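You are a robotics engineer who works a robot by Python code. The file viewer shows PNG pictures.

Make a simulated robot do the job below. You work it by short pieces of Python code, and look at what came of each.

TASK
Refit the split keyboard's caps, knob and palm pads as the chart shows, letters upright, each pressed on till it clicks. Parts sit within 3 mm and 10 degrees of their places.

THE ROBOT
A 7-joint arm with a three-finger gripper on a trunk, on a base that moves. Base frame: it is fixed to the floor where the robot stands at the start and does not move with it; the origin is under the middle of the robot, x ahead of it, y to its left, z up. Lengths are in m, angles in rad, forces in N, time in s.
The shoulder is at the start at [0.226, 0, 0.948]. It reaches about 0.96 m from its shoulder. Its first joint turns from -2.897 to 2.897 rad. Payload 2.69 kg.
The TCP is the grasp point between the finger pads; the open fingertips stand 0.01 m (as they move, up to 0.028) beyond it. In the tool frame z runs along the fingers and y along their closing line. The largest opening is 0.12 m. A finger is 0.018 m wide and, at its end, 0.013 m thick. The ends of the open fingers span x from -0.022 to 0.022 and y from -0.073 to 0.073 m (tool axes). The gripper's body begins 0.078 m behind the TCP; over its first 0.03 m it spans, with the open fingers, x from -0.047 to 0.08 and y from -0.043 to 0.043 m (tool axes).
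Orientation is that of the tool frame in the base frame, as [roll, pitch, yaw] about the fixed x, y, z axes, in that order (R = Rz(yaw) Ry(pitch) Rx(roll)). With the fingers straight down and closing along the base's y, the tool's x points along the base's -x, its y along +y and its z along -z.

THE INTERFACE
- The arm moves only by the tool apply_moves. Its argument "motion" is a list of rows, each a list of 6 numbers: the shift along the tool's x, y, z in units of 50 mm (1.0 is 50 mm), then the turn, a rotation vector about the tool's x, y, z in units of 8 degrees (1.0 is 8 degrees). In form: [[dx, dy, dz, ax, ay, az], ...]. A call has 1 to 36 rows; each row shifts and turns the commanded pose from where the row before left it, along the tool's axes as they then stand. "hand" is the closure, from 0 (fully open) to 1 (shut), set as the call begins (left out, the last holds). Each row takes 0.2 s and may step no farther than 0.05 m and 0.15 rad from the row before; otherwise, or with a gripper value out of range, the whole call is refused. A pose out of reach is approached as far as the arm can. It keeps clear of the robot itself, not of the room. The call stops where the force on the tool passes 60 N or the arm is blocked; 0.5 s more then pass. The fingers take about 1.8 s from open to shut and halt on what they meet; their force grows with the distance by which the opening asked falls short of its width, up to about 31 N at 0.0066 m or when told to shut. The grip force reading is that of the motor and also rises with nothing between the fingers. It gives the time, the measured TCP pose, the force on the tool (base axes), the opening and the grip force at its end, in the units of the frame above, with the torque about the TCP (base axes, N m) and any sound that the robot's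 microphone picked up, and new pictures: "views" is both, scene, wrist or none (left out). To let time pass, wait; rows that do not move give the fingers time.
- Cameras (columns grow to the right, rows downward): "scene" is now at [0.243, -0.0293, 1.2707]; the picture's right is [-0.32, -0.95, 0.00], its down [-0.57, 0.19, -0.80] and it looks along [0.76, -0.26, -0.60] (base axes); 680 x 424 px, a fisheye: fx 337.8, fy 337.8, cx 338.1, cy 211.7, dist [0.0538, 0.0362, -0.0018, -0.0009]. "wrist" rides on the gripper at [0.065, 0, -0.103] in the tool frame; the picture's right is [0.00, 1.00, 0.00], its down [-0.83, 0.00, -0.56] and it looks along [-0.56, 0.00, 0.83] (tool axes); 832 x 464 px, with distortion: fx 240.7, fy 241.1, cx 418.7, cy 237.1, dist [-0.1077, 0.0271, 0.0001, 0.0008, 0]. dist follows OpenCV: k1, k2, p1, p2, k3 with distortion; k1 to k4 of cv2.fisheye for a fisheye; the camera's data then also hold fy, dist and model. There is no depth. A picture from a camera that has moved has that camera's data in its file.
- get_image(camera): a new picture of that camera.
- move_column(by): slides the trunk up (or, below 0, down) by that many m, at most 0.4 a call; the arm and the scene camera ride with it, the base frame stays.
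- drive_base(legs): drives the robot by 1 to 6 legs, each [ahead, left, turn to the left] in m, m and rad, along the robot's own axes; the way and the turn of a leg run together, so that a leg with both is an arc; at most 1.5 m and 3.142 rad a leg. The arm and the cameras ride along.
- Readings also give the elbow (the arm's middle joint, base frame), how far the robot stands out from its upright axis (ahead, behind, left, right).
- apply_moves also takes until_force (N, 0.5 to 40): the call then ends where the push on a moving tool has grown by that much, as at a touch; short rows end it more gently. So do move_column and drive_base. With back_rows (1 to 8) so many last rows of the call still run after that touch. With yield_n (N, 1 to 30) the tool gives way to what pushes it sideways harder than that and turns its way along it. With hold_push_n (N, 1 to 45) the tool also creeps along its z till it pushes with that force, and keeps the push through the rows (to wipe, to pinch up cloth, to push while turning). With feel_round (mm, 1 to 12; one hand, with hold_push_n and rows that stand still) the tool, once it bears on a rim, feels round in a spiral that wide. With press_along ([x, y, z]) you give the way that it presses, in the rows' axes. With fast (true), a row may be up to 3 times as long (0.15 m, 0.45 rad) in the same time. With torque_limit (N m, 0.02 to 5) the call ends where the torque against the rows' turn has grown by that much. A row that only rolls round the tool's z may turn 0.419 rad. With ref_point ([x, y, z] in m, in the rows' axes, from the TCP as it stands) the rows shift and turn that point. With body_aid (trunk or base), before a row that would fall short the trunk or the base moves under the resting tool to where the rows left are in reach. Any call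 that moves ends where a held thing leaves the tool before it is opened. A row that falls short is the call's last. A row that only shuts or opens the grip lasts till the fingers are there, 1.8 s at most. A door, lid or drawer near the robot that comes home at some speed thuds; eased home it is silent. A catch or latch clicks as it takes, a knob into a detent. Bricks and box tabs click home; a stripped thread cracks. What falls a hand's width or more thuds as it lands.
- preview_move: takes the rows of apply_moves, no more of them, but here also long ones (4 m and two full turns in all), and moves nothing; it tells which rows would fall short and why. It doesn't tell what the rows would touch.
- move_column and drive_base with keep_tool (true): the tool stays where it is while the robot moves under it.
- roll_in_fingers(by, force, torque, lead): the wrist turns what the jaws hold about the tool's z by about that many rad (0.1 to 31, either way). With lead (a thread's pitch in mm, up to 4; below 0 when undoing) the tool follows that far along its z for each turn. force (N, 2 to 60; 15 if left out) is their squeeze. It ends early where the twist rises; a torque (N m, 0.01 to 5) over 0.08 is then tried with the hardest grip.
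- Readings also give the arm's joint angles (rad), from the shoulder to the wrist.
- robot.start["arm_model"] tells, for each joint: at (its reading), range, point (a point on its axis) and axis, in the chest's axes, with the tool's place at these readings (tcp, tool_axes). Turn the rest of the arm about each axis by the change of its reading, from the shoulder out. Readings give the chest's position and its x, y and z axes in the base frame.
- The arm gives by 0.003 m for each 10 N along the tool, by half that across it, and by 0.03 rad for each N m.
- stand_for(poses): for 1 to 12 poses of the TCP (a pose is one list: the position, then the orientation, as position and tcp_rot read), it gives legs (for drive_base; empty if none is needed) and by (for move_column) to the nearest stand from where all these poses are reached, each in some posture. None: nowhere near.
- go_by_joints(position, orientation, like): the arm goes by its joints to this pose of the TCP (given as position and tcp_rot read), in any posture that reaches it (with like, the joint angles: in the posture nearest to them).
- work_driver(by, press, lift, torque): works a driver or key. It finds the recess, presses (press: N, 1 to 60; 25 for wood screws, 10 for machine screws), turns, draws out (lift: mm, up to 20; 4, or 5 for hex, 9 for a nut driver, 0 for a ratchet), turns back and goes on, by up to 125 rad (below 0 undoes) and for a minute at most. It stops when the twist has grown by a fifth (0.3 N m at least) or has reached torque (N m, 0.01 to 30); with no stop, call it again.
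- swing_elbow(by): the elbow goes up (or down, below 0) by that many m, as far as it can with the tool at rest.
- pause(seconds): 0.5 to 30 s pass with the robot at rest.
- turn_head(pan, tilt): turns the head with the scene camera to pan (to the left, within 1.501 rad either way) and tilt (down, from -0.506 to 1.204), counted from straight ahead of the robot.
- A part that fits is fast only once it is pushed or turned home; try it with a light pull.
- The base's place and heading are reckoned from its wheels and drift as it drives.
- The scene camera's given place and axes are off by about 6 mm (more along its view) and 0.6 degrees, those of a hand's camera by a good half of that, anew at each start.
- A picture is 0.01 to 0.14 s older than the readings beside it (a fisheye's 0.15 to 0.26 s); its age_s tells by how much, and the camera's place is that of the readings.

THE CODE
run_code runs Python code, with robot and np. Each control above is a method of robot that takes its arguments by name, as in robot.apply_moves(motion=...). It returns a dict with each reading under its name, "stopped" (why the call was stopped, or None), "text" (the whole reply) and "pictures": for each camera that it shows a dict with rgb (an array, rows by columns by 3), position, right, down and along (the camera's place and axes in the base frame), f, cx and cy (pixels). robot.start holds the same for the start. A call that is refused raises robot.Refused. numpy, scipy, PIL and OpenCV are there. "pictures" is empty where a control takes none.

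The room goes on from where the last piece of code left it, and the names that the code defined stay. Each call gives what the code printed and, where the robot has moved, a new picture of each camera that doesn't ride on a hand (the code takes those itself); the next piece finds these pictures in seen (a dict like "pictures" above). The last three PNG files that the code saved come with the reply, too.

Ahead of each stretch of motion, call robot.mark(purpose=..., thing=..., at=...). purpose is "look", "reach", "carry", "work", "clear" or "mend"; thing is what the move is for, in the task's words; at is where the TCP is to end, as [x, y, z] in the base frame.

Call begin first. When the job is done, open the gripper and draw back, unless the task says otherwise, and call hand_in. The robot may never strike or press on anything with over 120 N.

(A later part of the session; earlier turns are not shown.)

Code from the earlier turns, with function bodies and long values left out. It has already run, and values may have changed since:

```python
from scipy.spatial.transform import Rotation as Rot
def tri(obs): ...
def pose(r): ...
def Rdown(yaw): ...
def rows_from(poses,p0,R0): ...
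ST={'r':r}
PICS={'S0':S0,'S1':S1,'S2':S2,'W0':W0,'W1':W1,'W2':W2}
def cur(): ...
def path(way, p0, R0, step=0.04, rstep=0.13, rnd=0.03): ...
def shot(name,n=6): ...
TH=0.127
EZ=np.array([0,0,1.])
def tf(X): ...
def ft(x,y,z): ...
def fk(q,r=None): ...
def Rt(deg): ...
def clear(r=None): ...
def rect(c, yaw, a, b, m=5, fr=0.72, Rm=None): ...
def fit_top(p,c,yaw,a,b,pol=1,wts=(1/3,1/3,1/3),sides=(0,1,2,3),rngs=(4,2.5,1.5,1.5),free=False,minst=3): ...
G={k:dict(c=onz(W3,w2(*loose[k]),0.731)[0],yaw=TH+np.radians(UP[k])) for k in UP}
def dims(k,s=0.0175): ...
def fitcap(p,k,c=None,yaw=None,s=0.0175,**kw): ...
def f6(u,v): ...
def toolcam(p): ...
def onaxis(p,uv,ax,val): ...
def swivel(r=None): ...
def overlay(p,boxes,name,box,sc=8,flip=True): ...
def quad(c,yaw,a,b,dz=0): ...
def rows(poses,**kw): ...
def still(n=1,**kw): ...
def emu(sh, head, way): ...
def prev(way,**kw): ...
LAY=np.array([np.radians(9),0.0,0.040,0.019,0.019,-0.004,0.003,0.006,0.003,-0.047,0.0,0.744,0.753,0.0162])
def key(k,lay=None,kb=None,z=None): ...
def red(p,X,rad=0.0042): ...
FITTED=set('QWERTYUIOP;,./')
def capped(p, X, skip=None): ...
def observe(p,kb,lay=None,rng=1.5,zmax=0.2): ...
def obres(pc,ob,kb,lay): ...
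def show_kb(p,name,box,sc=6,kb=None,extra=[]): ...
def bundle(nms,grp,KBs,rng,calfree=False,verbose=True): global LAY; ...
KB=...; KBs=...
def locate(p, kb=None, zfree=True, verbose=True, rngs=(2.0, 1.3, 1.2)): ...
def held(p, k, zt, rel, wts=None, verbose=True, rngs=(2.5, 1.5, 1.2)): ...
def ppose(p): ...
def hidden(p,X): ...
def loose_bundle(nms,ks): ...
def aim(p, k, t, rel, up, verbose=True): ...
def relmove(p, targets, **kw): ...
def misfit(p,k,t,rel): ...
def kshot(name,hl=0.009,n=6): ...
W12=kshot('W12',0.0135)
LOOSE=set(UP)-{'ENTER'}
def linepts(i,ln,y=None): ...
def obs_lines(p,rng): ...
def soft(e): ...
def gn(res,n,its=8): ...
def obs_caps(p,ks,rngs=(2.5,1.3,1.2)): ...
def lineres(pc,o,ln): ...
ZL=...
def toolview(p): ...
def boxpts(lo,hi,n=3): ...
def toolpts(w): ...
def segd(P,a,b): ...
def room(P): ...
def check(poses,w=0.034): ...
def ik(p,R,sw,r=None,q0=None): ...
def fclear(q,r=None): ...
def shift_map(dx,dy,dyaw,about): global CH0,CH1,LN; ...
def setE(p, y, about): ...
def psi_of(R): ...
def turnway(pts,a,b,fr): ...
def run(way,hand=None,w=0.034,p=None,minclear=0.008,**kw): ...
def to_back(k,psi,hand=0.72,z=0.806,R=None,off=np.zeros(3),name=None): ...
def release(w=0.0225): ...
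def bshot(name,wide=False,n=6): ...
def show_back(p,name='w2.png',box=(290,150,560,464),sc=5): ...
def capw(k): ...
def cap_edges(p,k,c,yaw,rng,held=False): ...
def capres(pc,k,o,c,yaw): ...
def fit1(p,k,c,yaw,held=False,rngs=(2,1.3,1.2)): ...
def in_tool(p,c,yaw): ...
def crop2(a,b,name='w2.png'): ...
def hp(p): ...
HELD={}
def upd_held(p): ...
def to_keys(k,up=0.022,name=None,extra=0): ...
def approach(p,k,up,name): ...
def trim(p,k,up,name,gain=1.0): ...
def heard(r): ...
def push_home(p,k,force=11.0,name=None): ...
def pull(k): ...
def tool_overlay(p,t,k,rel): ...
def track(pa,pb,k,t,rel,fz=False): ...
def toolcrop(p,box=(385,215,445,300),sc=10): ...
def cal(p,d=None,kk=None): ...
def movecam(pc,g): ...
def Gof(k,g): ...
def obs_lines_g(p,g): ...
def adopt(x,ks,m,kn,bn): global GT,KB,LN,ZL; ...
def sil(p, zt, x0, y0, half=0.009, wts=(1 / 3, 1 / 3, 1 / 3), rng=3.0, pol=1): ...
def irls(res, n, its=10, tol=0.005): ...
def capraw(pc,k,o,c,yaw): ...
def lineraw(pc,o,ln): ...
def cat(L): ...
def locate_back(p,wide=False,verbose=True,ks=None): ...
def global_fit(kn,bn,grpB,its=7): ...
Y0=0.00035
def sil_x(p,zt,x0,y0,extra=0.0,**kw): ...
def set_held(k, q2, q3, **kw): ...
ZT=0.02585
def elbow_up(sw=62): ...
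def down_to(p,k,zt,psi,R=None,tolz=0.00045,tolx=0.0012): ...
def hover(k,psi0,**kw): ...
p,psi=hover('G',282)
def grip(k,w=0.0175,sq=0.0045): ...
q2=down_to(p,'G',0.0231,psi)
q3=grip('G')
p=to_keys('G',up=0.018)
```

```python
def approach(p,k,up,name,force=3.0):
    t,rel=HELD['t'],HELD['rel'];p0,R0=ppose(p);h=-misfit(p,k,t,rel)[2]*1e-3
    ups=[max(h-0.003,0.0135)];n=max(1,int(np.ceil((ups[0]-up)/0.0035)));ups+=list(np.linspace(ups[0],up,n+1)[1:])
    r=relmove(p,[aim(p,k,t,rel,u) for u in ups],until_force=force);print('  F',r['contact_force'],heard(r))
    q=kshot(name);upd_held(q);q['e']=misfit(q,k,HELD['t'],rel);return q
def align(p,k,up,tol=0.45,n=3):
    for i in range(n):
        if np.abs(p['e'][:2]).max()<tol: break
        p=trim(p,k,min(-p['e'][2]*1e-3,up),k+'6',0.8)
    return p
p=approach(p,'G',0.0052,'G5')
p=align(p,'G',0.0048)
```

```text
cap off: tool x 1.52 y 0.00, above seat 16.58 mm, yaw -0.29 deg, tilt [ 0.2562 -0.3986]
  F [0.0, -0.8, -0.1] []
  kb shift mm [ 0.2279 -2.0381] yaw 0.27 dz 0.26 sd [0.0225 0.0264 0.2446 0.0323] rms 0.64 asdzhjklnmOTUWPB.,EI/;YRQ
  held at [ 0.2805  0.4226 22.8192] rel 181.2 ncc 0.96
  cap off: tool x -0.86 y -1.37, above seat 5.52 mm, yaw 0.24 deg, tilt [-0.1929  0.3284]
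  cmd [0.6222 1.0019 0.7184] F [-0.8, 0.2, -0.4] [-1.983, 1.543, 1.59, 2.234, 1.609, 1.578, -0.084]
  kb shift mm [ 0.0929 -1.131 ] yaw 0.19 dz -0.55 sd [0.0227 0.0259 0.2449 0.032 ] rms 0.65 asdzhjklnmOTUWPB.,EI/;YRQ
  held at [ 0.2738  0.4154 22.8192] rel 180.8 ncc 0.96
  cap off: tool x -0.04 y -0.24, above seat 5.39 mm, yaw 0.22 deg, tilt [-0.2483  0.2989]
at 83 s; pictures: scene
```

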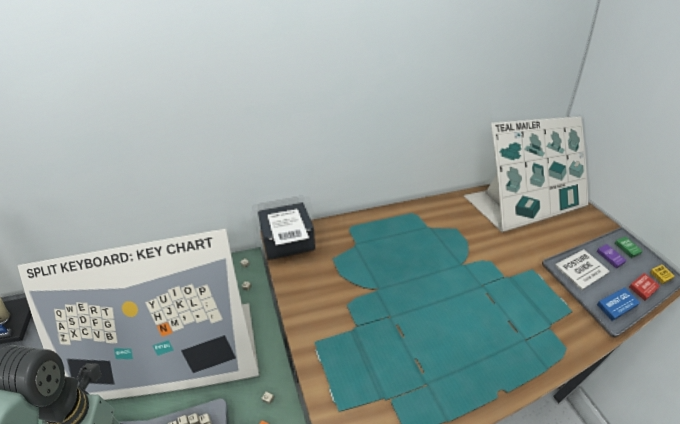

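```python
if not hasattr(robot,'_am'): robot._am=robot.apply_moves
CMD=dict(p=(cur()[0]+ppose(p)[0])/2,R=cur()[1]);SOUNDS=[]
def blend(r,a):
    pm,Rm=pose(r);CMD['p']=CMD['p']+a*(pm-CMD['p']);CMD['R']=Rot.from_rotvec(a*Rot.from_matrix(Rm@CMD['R'].T).as_rotvec()).as_matrix()@CMD['R']
def am(motion,**kw):
    r=robot._am(motion=motion,**kw);ST['r']=r;n=len(motion)
    if 'stopped in row' in r['text']: n=int(r['text'].split('stopped in row ')[1].split(':')[0])
    for row in motion[:n]:
        CMD['p']=CMD['p']+CMD['R']@np.array(row[:3])*0.05;CMD['R']=CMD['R']@Rot.from_rotvec(np.array(row[3:])*np.radians(8)).as_matrix()
    if 'stopped in row' in r['text']: CMD['p'][2]=r['position'][2]
    if np.linalg.norm(r['contact_force'])<2.5: blend(r,0.12)
    for l in r['text'].split('\n'):
        if l.startswith('heard'): SOUNDS.append((r['time'],l));print('  >>>',l)
    return r
robot.apply_moves=lambda motion,**kw: am(motion,**kw)
robot.mark(purpose='work',thing='cap G',at=[float(v) for v in cur()[0]-EZ*0.005])
r=robot.apply_moves(motion=[[0,0,0.02,0,0,0]]*4+[[0,0,0.012,0,0,0]]*4,until_force=2.0);print(r['contact_force'],heard(r))
p=kshot('G6');upd_held(p);p['e']=misfit(p,'G',HELD['t'],HELD['rel'])
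```

```text
[-1.1, 0.1, 0.3] ["stopped in row 5: the force on the tool changed by as much as was asked; the commanded pose now lies on the row's line, as far along as the tool got"]
  kb shift mm [0.5187 0.3635] yaw 0.12 dz 0.71 sd [0.0228 0.0249 0.2493 0.03  ] rms 0.66 asdzhjklnmOTUWPB.,EI/;YRQ
  held at [ 0.2989  0.41   22.8192] rel 180.8 ncc 0.93
  cap off: tool x 0.13 y -0.28, above seat 1.82 mm, yaw 0.21 deg, tilt [-0.1452  0.3138]
at 84 s; pictures: scene
```

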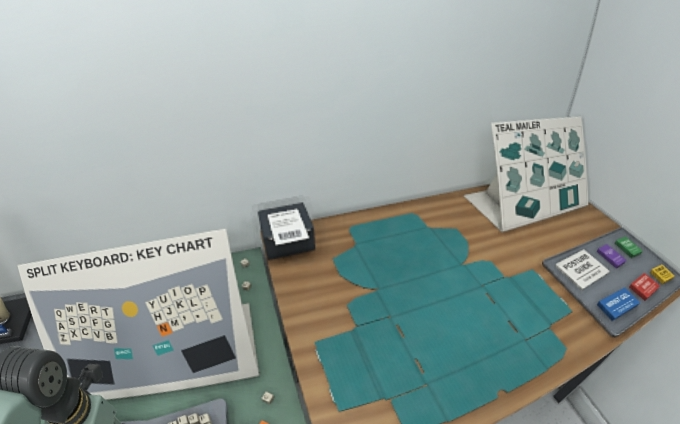

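```python
def kbcam(p):
    pc=cal(p);kb=p['kb'];Rz=Rot.from_euler('z',KB[2]-kb[2]).as_matrix();q=dict(pc)
    q['position']=Rz@(pc['position']-np.r_[kb[:2],p['dz']])+np.r_[KB[:2],0]
    for k in('right','down','along'): q[k]=Rz@pc[k]
    return q
def kf(X):
    d=np.asarray(X)-np.r_[KB[:2],LAY[12]];return (Rot.from_euler('z',-KB[2]).as_matrix()@d.T).T
def kw(x,y,z=0): return np.r_[KB[:2],LAY[12]]+Rot.from_euler('z',KB[2]).as_matrix()@np.array([x,y,z])
def px(u,v,o,sc): return (831-(o[0]+(u+.5)/sc-.5),463-(o[1]+(v+.5)/sc-.5))
for n in ('B8','W12','W10','W9'): locate(PICS[n],verbose=False,kb=None if n!='W9' else KBs[1])
X,e=tri([(kbcam(PICS['G4']),px(427,692,(270,170),5)),(kbcam(PICS['B8']),px(1293,868,(290,170),6)),(kbcam(W12),px(370,555,(230,200),6))]);print('shaft top',kf(X)*1e3,e)
r=release();print(r['grip_width'],heard(r))
q=kshot('G7');d,s=track(p,q,'G',HELD['t'],HELD['rel']);print('letter moved',d*1e3,s);misfit(q,'G',HELD['t']+np.r_[d[:2],0],HELD['rel'])
crop2(p,q)
```

```text
shaft top [19.743   0.0429 -2.6408] [array([ 0.1, -0. ]), array([ 0.1, -0.1]), array([ 0.1, -0.1])]
0.0224 ['mean force: [0.2, -0.42, -0.08]']
  kb shift mm [-0.8345 -0.3495] yaw 0.15 dz 0.47 sd [0.0224 0.0261 0.2419 0.0314] rms 0.66 asdzhjklnmOTUWPB.,EI/;YRQ
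letter moved [ 1.0908  1.3655 -7.8063] 0.9737695310305985
  cap off: tool x 0.22 y -0.23, above seat 1.74 mm, yaw 0.27 deg, tilt [-0.1493  0.2482]
at 85 s; pictures: scene, w2.png
```

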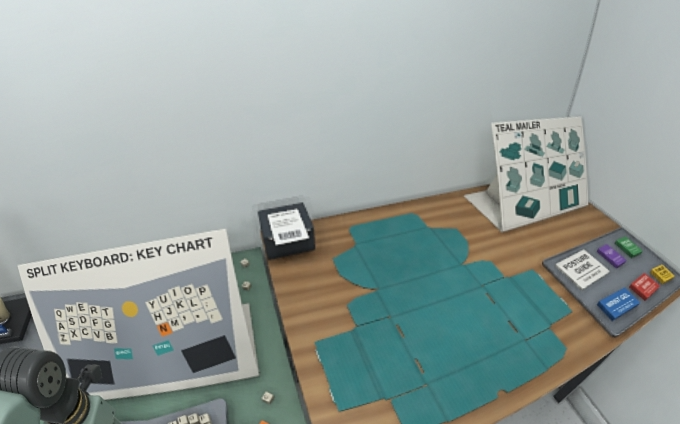

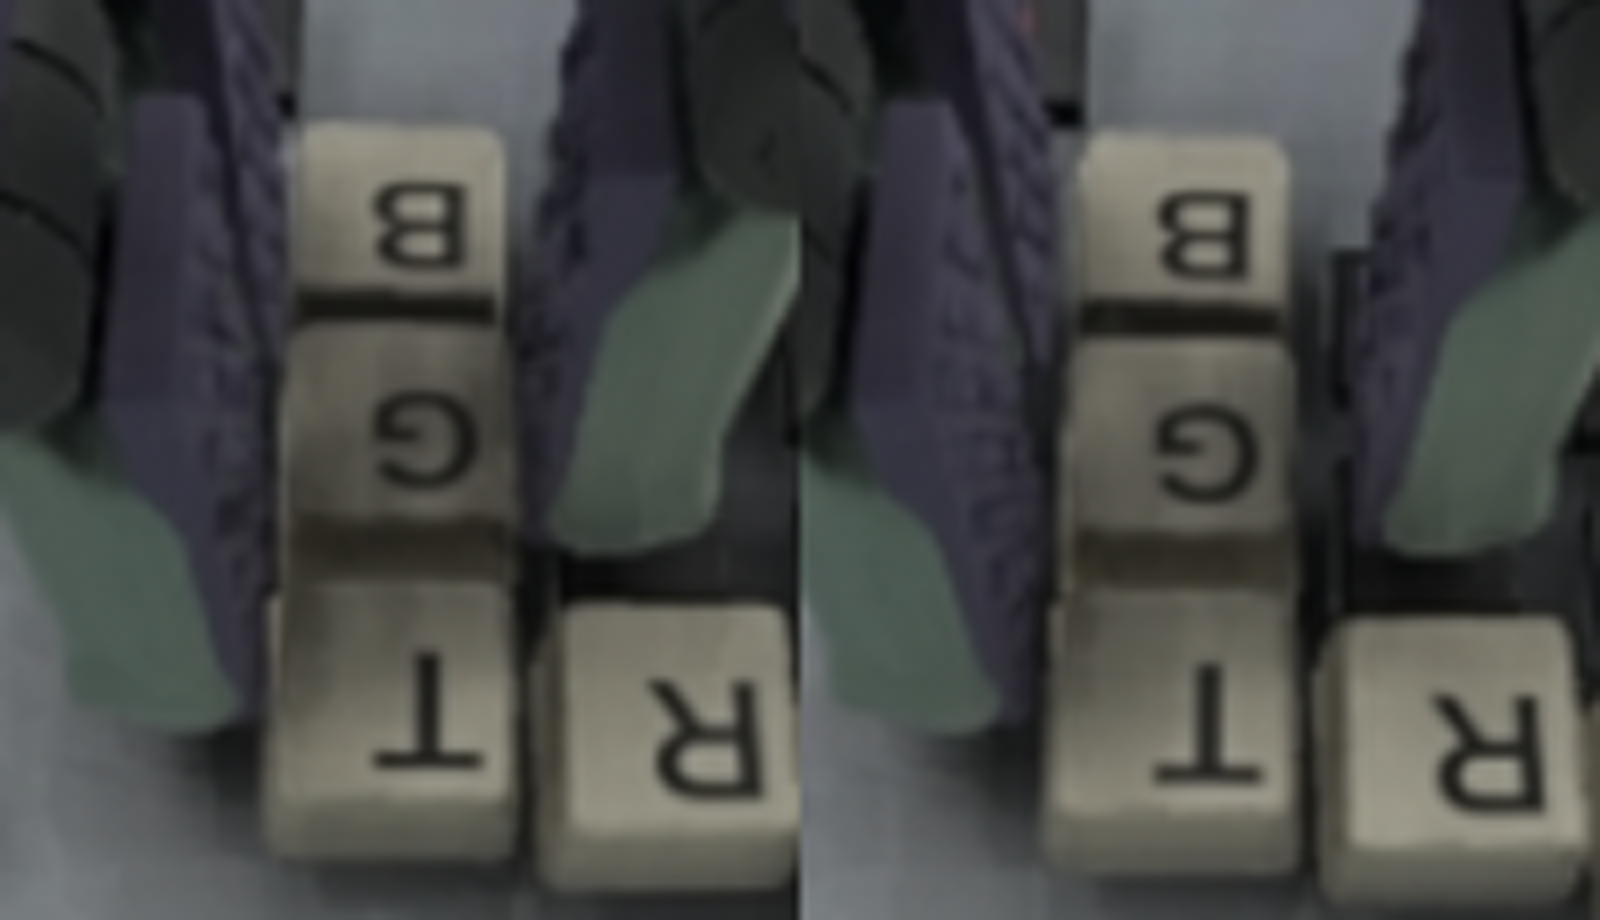

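```python
def finger_press(q,k,proud=0.002,force=10.0,name=None,w=None):
    w=w or q['r']['grip_width'];c,y=key(k,None,q['kb']);c=c+EZ*q['dz'];p0,R0=ppose(q)
    R=R0@Rot.from_euler('x',np.radians(-1.0)).as_matrix();tip=np.array([0,Y0-w/2-0.006,ZT])
    at=lambda h:c+EZ*h-R@tip;hi=at(proud+0.003)
    robot.mark(purpose='work',thing=name or 'cap '+k,at=[float(v) for v in at(0)])
    ps=[(np.r_[p0[:2],hi[2]-0.0003],R0),(np.r_[(p0[:2]+hi[:2])/2,hi[2]+0.0007],R),(hi,R)]+[(at(h),R) for h in np.arange(proud+0.0015,-0.0052,-0.0013)]
    r=relmove(q,ps,until_force=force);print('  F',r['contact_force'],r['ft_torque'],[l[:18] for l in heard(r)])
    ok=any('snap' in l for l in heard(r)) and not any('pop' in l for l in heard(r))
    if ok: FITTED.add(k)
    p=kshot(k+'9',None);c,y=key(k,None,p['kb']);pt,Rl=ppose(p);print('  tip over seat',(pt+Rl@tip-c-EZ*p['dz'])@Rl*[1e3,1e3,-1e3])
    return p,ok
p,ok=finger_press(q,'G');print(ok)
show_kb(p,'w2.png',(320,190,560,360),sc=6,kb=p['kb'])
```

```text
>>> heard: snap
STOPPED stopped in row 10: the force on the tool changed by as much as was asked; the commanded pose now lies on the row's line, as far along as the tool got
  F [-0.4, -0.1, 1.8] [0.0, -0.04, -0.03] ['heard: snap', 'stopped in row 10:']
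  kb shift mm [ 0.5799 -1.4851] yaw 0.13 dz -0.66 sd [0.0228 0.0233 0.2413 0.032 ] rms 0.68 asdfzxshjklmOTUWPB.,EI/;YRQ
  tip over seat [ 0.7293  0.3573 -0.0717]
True
at 88 s; pictures: scene, w2.png
```

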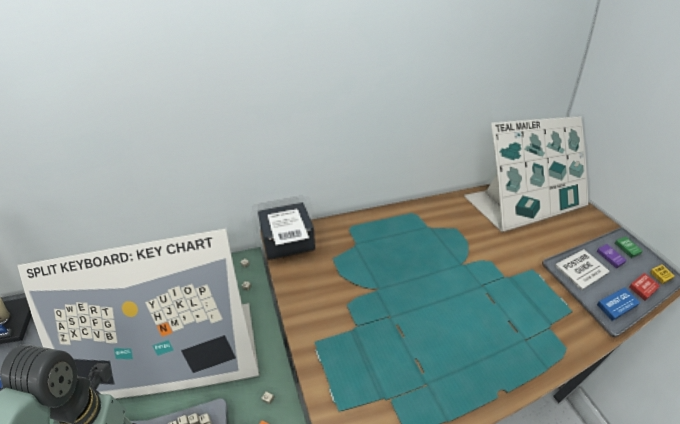

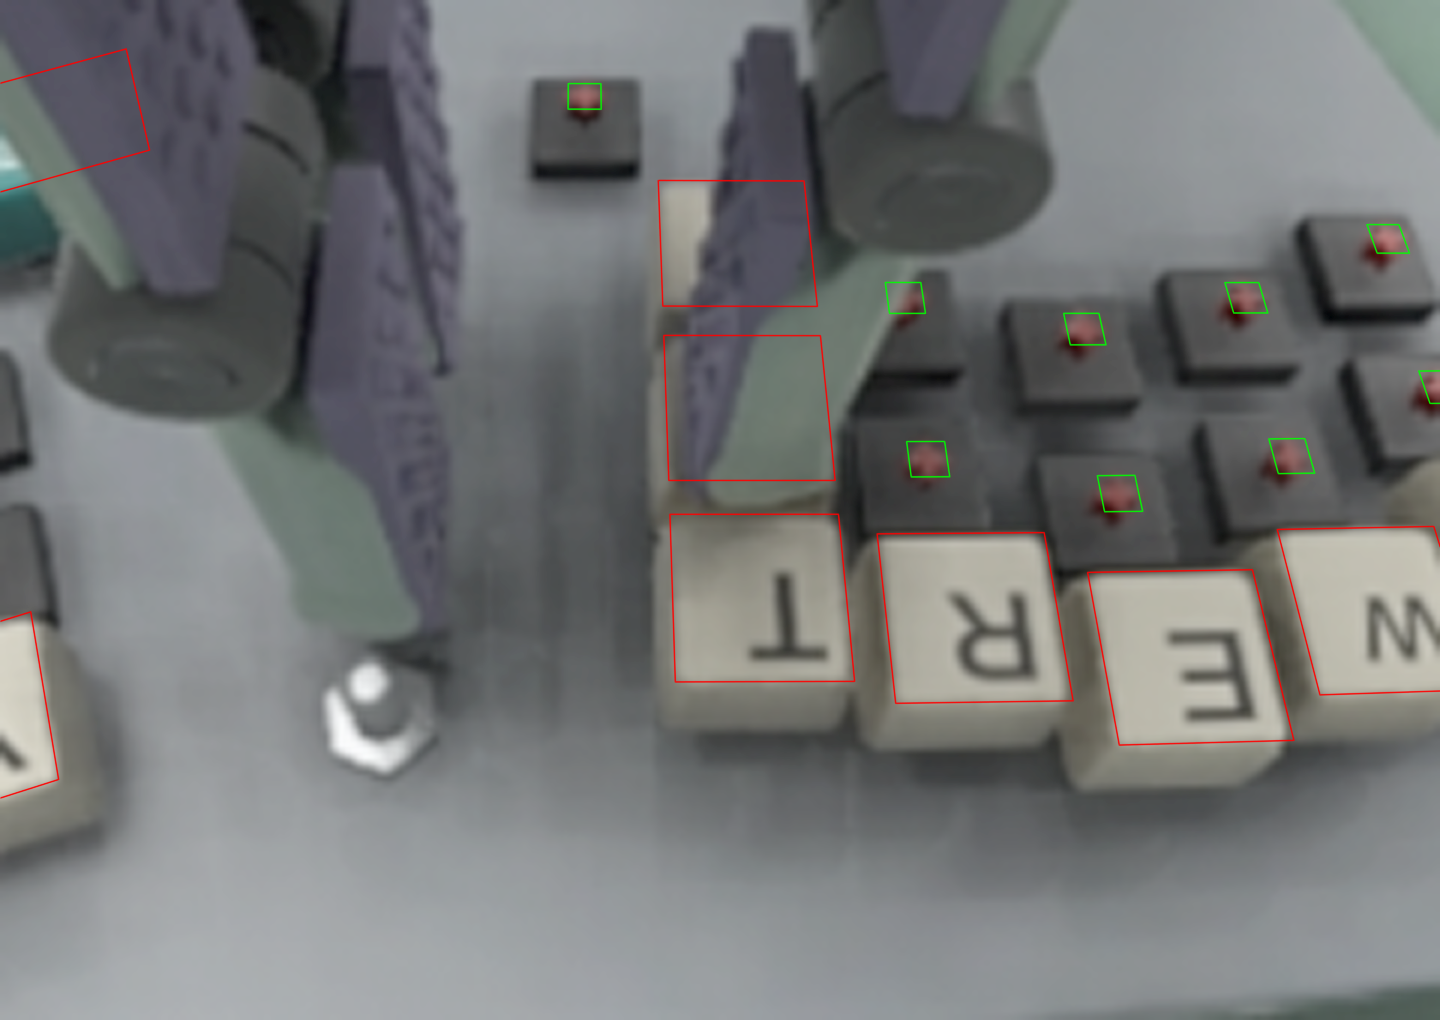

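```python
def rat(sx,sy):
    r=dict(ST['r']);J,_=fk(r['joint angles']);d=ft(sx,sy,0)-J[1];d[2]=0;r['chest position']=list(np.array(r['chest position'])+d);return r
for sh in ((0.229,-0.247),(0.228,0.28),(0.235,0.24)):
    r_=rat(*sh);o=[]
    for k in ('F','L','H','D','V','J','X','Z','M','knob'):
        c=G[k]['c'];dist=np.linalg.norm(tf(c)[:2]-sh)
        if dist>0.715: o.append('%s far %.3f'%(k,dist));continue
        q,e=ik(np.r_[c[:2],0.756],Rt(100),47,r_);o.append('%s %.3f (d %.3f, put %.3f)'%(k,fclear(q,r_),dist,np.linalg.norm((tf(key(k)[0])[:2] if k!='knob' else np.array([.498,0]))-sh)))
    print(sh,o)
```

```text
(0.229, -0.247) ['F 0.048 (d 0.629, put 0.397)', 'L 0.049 (d 0.672, put 0.299)', 'H 0.045 (d 0.692, put 0.323)', 'D 0.038 (d 0.709, put 0.417)', 'V far 0.731', 'J far 0.746', 'X far 0.784', 'Z far 0.787', 'M far 0.760', 'knob far 0.736']
(0.228, 0.28) ['F 0.047 (d 0.685, put 0.338)', 'L 0.057 (d 0.678, put 0.458)', 'H 0.060 (d 0.668, put 0.405)', 'D 0.062 (d 0.653, put 0.332)', 'V 0.062 (d 0.637, put 0.321)', 'J 0.065 (d 0.601, put 0.423)', 'X 0.090 (d 0.643, put 0.302)', 'Z 0.071 (d 0.692, put 0.287)', 'M 0.064 (d 0.693, put 0.415)', 'knob far 0.733']
(0.235, 0.24) ['F 0.054 (d 0.660, put 0.307)', 'L 0.063 (d 0.656, put 0.422)', 'H 0.065 (d 0.648, put 0.370)', 'D 0.065 (d 0.635, put 0.303)', 'V 0.063 (d 0.622, put 0.290)', 'J 0.065 (d 0.590, put 0.388)', 'X 0.089 (d 0.632, put 0.274)', 'Z 0.075 (d 0.678, put 0.260)', 'M 0.071 (d 0.678, put 0.378)', 'knob 0.053 (d 0.714, put 0.356)']
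at 88 s; pictures: none, as the robot has not moved
```

```python
def run(way,hand=None,w=0.034,p=None,minclear=0.006,**kw):
    p0,R0=CMD['p'],CMD['R'];ps=path(way,p0,R0,**kw);rw=rows_from(ps,p0,R0);ck=check(ps,w)
    t=robot.preview_move(motion=rw[:36])['text']
    print('  rows',len(rw),ck,'' if 'every row' in t else t)
    assert 'every row' in t and min(ck.values())>=minclear and len(rw)<=36
    r=robot.apply_moves(motion=rw,**({} if hand is None else {'hand':float(hand)}))
    if r['stopped'] or 'stopped' in r['text']: print('STOPPED',r['text'])
    print('  t',r['time'],'err',(np.array(r['position'])-way[-1][0])*1e3,'F',r['contact_force'],'w',r['grip_width'],r['grip_force'],'q',r['joint angles']);return r
def pick(k,psi0,zt=0.0233,**kw):
    p,psi=hover(k,psi0)
    q2=down_to(p,k,zt,psi,**kw);q3=grip(k);set_held(k,q2,q3);crop2(q2,q3);return q2,q3
q2,q3=pick('K',234)
```

```text
rows 21 {'chart': 0.027, 'wall': 0.064, 'gusset': 0.071, 'printer': 0.043} 
  t 92.4 err [ 0.2416  0.2608 -2.6   ] F [0.6, -0.2, -0.2] w 0.0266 0.1 q [-0.714, 1.754, 1.778, 1.403, 1.349, 1.4, -1.609]
  tf tcp [ 0.8238 -0.237   0.8034] elbow [ 0.5223 -0.0446  1.0915] wrist [ 0.8244 -0.2363  1.0382] forearm axis to chart edge 0.072
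  elbow up 0.125 swivel 54.7  []
  back corr [-2.2 -0.  -1.4 -0.2  0.3  1.5] sd [0.11 0.12 0.17] rms 1.23 KSS [15, 5]
  cap in tool (array([-0.0002,  0.0008,  0.0703]), np.float64(-3.1410522724852905))
  forearm will be 0.057 off
  tf tcp [ 0.8245 -0.2372  0.756 ] elbow [ 0.5346 -0.0977  1.1558] wrist [ 0.8256 -0.2362  0.9913] forearm axis to chart edge 0.057
  swivel 45.4 F [-0.1, -0.4, 0.3] []
  back corr [-0.8  0.8 -1.2  0.4 -0.7 -2.9] sd [0.07 0.1  0.12] rms 1.24 KSS [12, 4]
  cap in tool [ 0.2301  0.8131 22.8228] rel -179.9
  back corr [-0.8  0.2 -0.7  0.2 -0.8  0.7] sd [0.07 0.11 0.13] rms 1.35 KSS [12, 4]
  cap in tool [ 0.5375  0.4027 23.4046] rel -180.0
  grip 0.0125 0.1 [0.1, -0.4, 3.4] ['mean force: [-0.14, 0.14, 1.83]']
  back corr [-1.   0.   0.3 -0.2 -0.7  1.9] sd [0.11 0.17 0.16] rms 0.89 SS [12, 3]
  held z 24.04, x by outline [2.2985 0.7959] by map+letter 0.94 ncc 0.84
at 97 s; pictures: scene, w2.png
```

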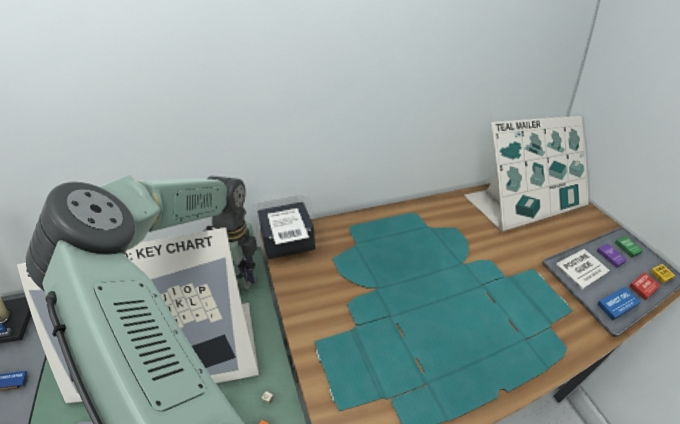

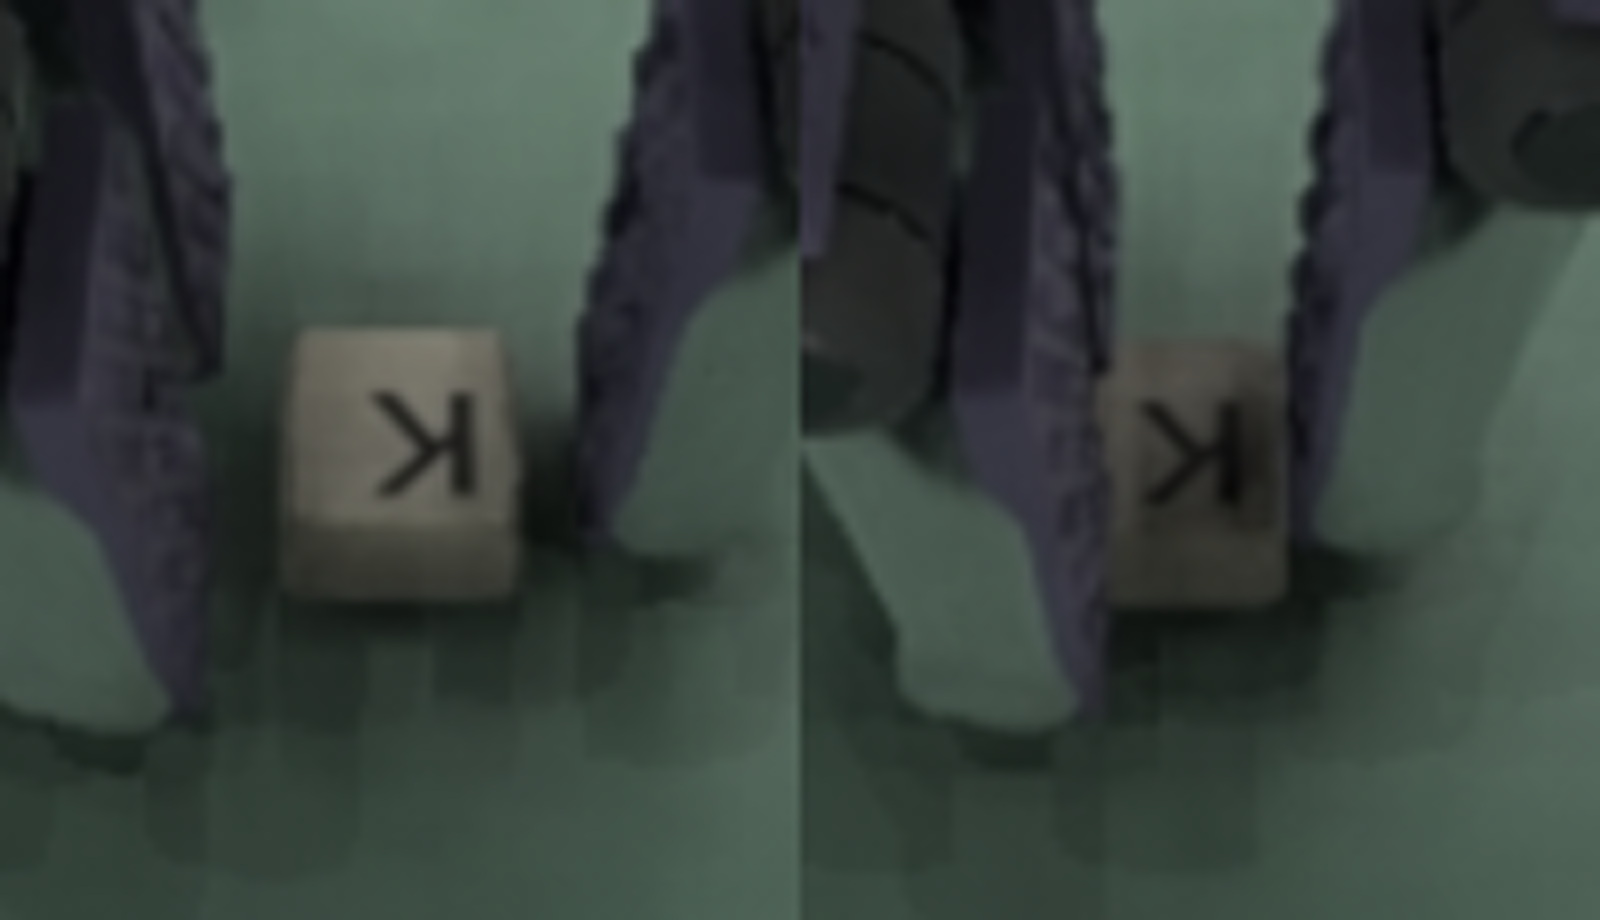

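```python
LOOSE.add('K')
robot.mark(purpose='mend',thing='cap K',at=[float(v) for v in cur()[0]])
r=robot.apply_moves(motion=[[0,0,-0.09,0,0,0]]);r=still(hand=1-0.026/0.12);print(r['contact_force'],r['grip_width']);clear()
q=shot('K1b');LOOSE.discard('K');locate_back(q);LOOSE.add('K')
t,rel=in_tool(q,G['K']['c'],G['K']['yaw']);print(t*1e3,np.degrees(rel))
d,s=track(q2,q,'K',*in_tool(q2,G['K']['c'],G['K']['yaw']));print(d*1e3,s)
c,y,e=fit1(q,'K',G['K']['c'],G['K']['yaw'],held=True);print((c-G['K']['c'])*1e3,np.degrees(y-G['K']['yaw']),e)
show_back(q,box=(250,150,600,464),sc=5)
```

```text
[-0.4, -0.1, -0.3] 0.0257
  tf tcp [ 0.8253 -0.2385  0.7614] elbow [ 0.5343 -0.0906  1.1507] wrist [ 0.8277 -0.2373  0.9981] forearm axis to chart edge 0.061
  back corr [-1.2  0.3  0.5  0.  -0.8  2.8] sd [0.11 0.17 0.16] rms 1.12 SS [12, 4]
[ 0.6962  0.2022 28.0737] 179.89589302598912
[ 1.9708  2.0586 -6.6332] 0.9727020753387319
[-0.1036 -0.1885  0.    ] 0.22514919362409305 [(1.0, 0.0), (0.04, 0.0), (0.02, 0.7), (-1.0, 0.0)]
at 98 s; pictures: scene, w2.png
```

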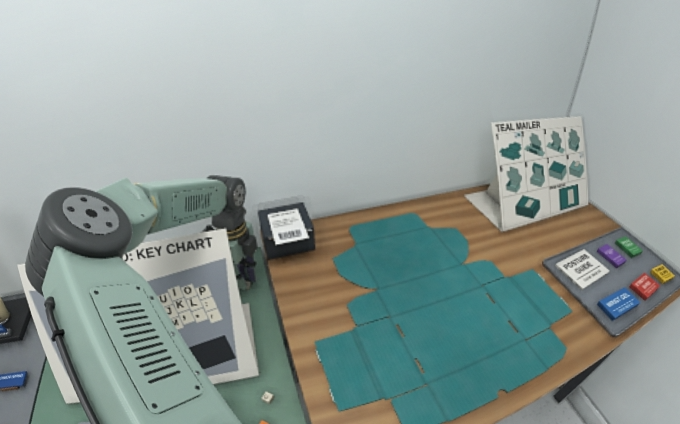

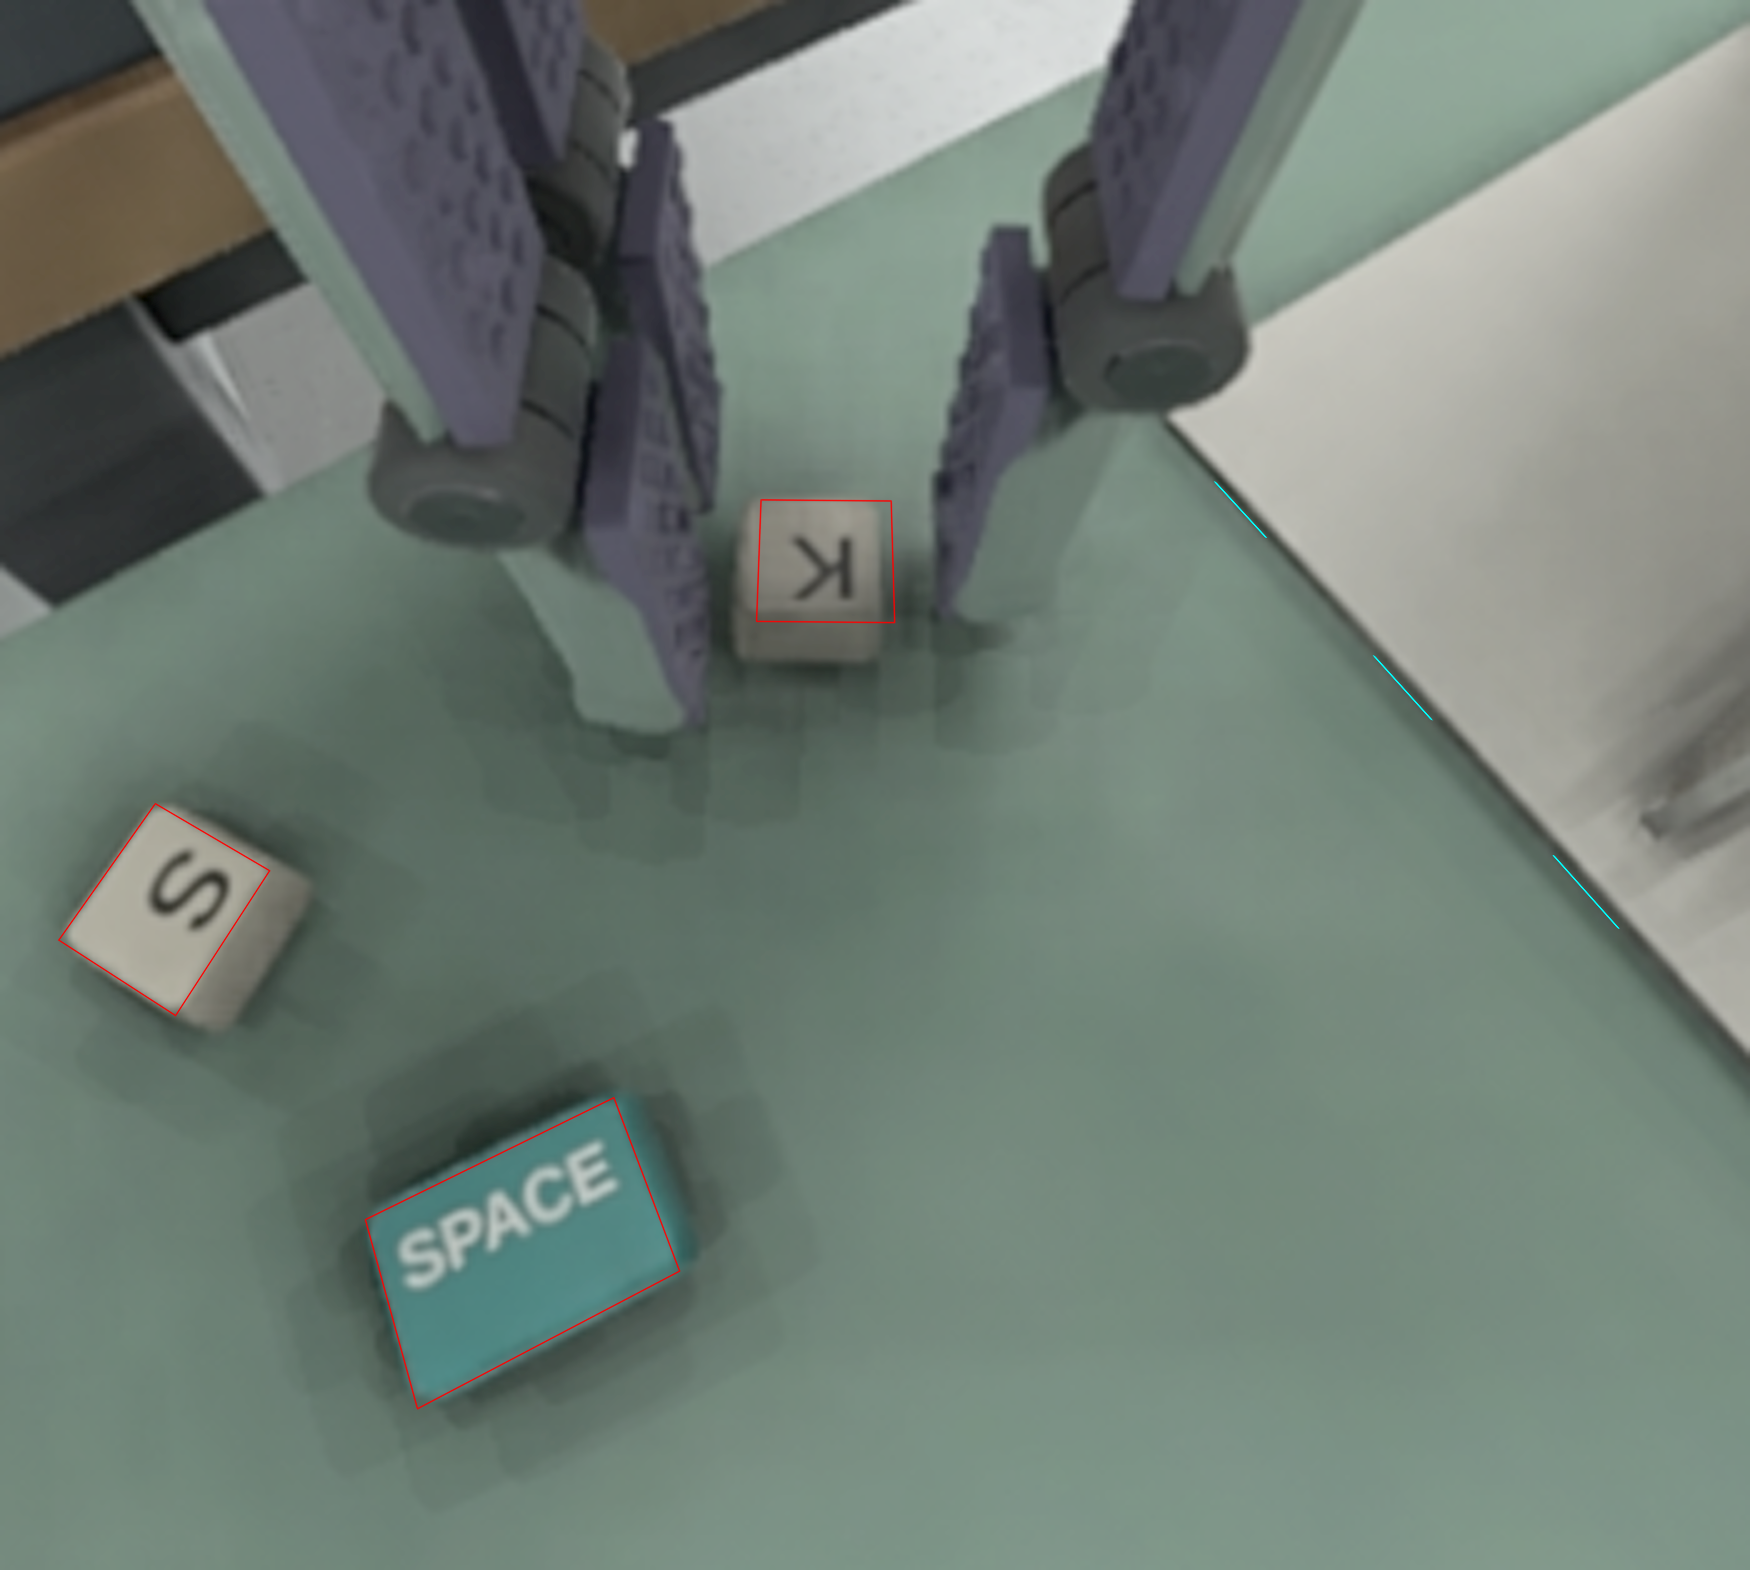

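```python
pt,Rl=ppose(q);c=pt+Rl@np.array([0.0002,0.0025,t[2]]);c[2]=ZL;G['K']['c']=c
def regrip(q,k,zt,tolz=0.0004,tolx=0.0012):
    for i in range(4):
        t,rel=in_tool(q,G[k]['c'],G[k]['yaw']);e=t-np.array([0,Y0,zt]);print('  cap in tool',t*1e3,'rel %.1f'%np.degrees(rel))
        if i==3 or (abs(e[2])<tolz and abs(e[0])<tolx and abs(e[1])<0.002): break
        robot.apply_moves(motion=[[float(v) for v in e/0.05*f]+[0,0,0] for f in ((0.65,0.3) if abs(e[2])>0.002 else (0.9,))]);q=bshot(k+'2')
    return q
q2=regrip(q,'K',0.0223);clear()
q3=grip('K');set_held('K',q2,q3);crop2(q2,q3)
```

```text
cap in tool [ 0.2     2.5    28.0681] rel 179.9
  back corr [-1.3 -0.1 -1.3  0.7  0.1  4.9] sd [0.06 0.09 0.11] rms 1.03 KSS [11, 4]
  cap in tool [ 0.856   1.0933 23.0125] rel 179.7
  back corr [-1.4 -0.2 -1.4 -0.3 -0.4  2.3] sd [0.06 0.09 0.11] rms 0.99 KSS [11, 4]
  cap in tool [-0.733   0.8732 22.4449] rel 179.9
  tf tcp [ 0.8276 -0.237   0.7543] elbow [ 0.5346 -0.0796  1.1319] wrist [ 0.8287 -0.238   0.993 ] forearm axis to chart edge 0.054
  grip 0.0177 18.2 [-0.4, 0.5, -0.6] ['mean force: [-0.09, -0.08, 0.05]']
  back corr [-1.3 -0.2 -1.3  0.  -0.8  2.1] sd [0.1  0.16 0.15] rms 1.11 SS [12, 4]
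  held z 22.37, x by outline [-0.2433 -0.4296] by map+letter -0.46 ncc 0.98
at 101 s; pictures: scene, w2.png
```

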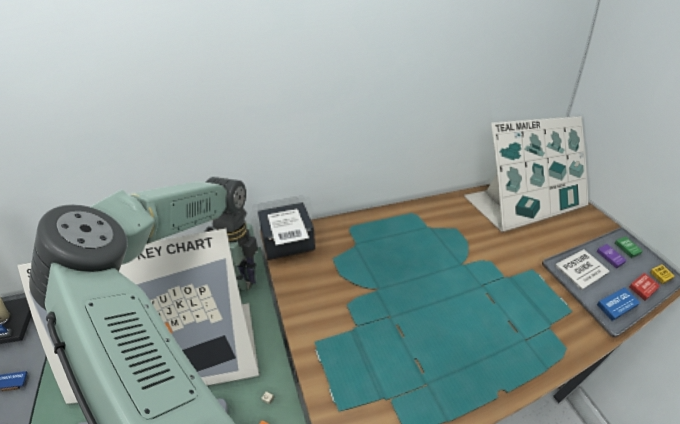

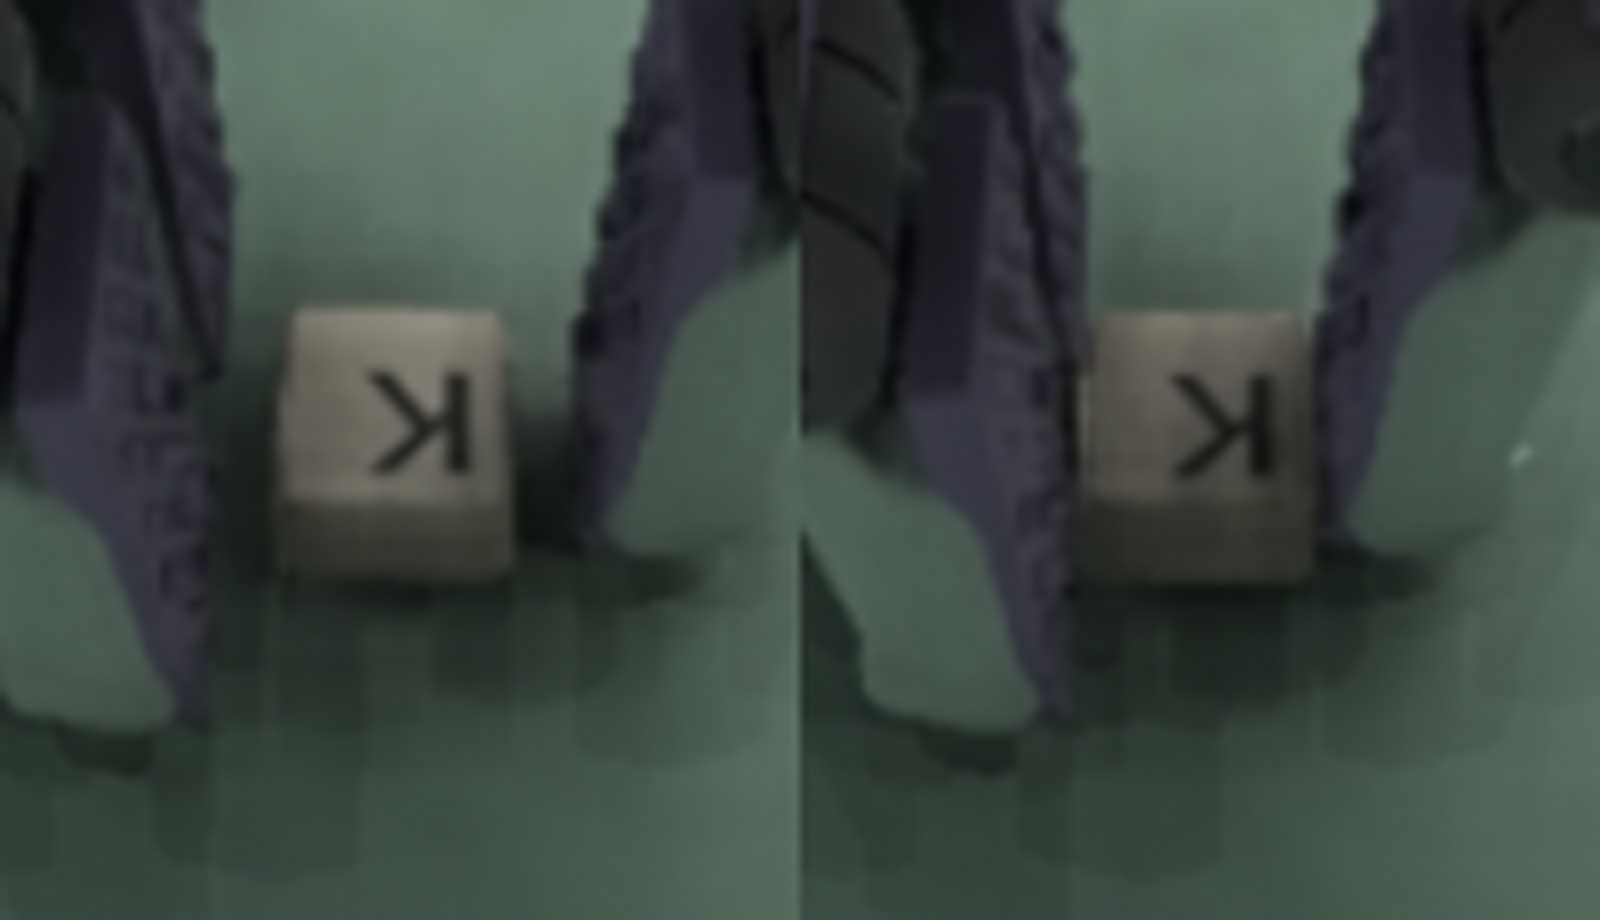

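```python
def approach(p,k,up,name,force=3.0,gain=0.6):
    t,rel=HELD['t'],HELD['rel'];p0,R0=ppose(p);e=misfit(p,k,t,rel);h=-e[2]*1e-3
    ups=[max(h-0.003,0.0135)];n=max(1,int(np.ceil((ups[0]-up)/0.0035)));ups+=list(np.linspace(ups[0],up,n+1)[1:])
    a=aim(p,k,t,rel,0);dxy=(a[0]-p0)[:2];g=np.clip(1-0.0006/max(np.linalg.norm(dxy),1e-6),gain,1);R=Rdown(key(k)[1]-rel)
    ps=[(np.r_[CMD['p'][:2]+dxy*g,CMD['p'][2]+u-h],R) for u in ups]
    r=robot.apply_moves(motion=rows_from(ps,CMD['p'],CMD['R']),until_force=force);print('  F',r['contact_force'],heard(r))
    q=kshot(name);upd_held(q);q['e']=misfit(q,k,HELD['t'],rel);return q
def settle(p,k,tol=0.4):
    # trim until centred with the fingertips about 0.5 mm over the neighbours
    up=ZT-HELD['t'][2]+0.0005
    for i in range(5):
        h=-p['e'][2]*1e-3
        if np.abs(p['e'][:2]).max()<tol and h<up+0.00045: break
        p=trim(p,k,max(up,h-0.003) if np.abs(p['e'][:2]).max()<1.0 else min(h,up+0.001),k+'6',0.8)
    return p
p=to_keys('K',up=0.018)
p=approach(p,'K',0.006,'K5')
p=settle(p,'K')
show_kb(p,'w2.png',(320,190,520,360),sc=7,kb=p['kb'])
```

```text
rows 21 {'chart': 0.03, 'wall': 0.064, 'gusset': 0.052, 'printer': 0.039} 
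  t 105.5 err [-1.6021 -0.1987 -0.2112] F [-0.2, -0.7, -0.8] w 0.0177 18.2 q [-1.819, 1.623, 1.592, 2.457, 1.557, 1.518, -0.817]
  kb shift mm [-0.2833  0.1963] yaw 0.05 dz 0.06 sd [0.0358 0.0444 0.3144 0.0534] rms 0.70 asdfzxcvshOTUWPBG,EIYRQ
  held at [-0.3797  0.3745 22.373 ] rel 179.9 ncc 0.95
  cap off: tool x -2.18 y -0.40, above seat 17.77 mm, yaw 0.27 deg, tilt [0.0966 0.1751]
  cap off: tool x -2.18 y -0.40, above seat 17.77 mm, yaw 0.27 deg, tilt [0.0966 0.1751]
  F [-0.2, -0.3, 0.4] []
  kb shift mm [-1.0716 -0.6121] yaw 0.05 dz -0.15 sd [0.0398 0.0466 0.3684 0.0514] rms 0.76 asdfzxcvshTUWPBG,EIYRQ
  held at [-0.4032  0.3737 22.373 ] rel 179.8 ncc 0.98
  cap off: tool x -0.06 y 0.69, above seat 6.20 mm, yaw 0.31 deg, tilt [0.1735 0.1395]
  cmd [ 0.1052 -0.5755  2.2286] F [0.5, -0.2, -0.3] [-1.808, 1.583, 1.639, 2.45, 1.62, 1.518, -0.822]
  kb shift mm [-0.43   -1.3203] yaw 0.20 dz -0.93 sd [0.0401 0.046  0.371  0.0519] rms 0.78 aszxcshTUWPBG,EIYRQ
  held at [-0.4048  0.3793 22.373 ] rel 180.0 ncc 0.98
  cap off: tool x -0.16 y 0.68, above seat 4.69 mm, yaw 0.27 deg, tilt [0.1287 0.2497]
  cmd [ 0.1927 -0.606   0.722 ] F [0.7, 0.4, -0.1] [-1.808, 1.583, 1.642, 2.447, 1.621, 1.517, -0.819]
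  kb shift mm [0.1042 0.2919] yaw 0.14 dz 0.00 sd [0.0415 0.0479 0.378  0.0536] rms 0.82 asdfzxcvshTUWPBG,EIYRQ
  held at [-0.4049  0.3735 22.373 ] rel 179.9 ncc 0.98
  cap off: tool x 0.41 y -0.09, above seat 3.99 mm, yaw 0.26 deg, tilt [0.1293 0.1673]
  cmd [-0.2749  0.0378  0.0114] F [-0.6, 0.5, 0.1] [-1.81, 1.583, 1.642, 2.447, 1.621, 1.517, -0.819]
  kb shift mm [0.1636 0.2589] yaw 0.14 dz 0.05 sd [0.0413 0.0481 0.3765 0.0531] rms 0.80 asdfzxcvshTUWPBG,EIYRQ
  held at [-0.413   0.3697 22.373 ] rel 179.9 ncc 0.98
  cap off: tool x 0.40 y -0.14, above seat 3.92 mm, yaw 0.28 deg, tilt [0.1431 0.1834]
at 109 s; pictures: scene, w2.png
```

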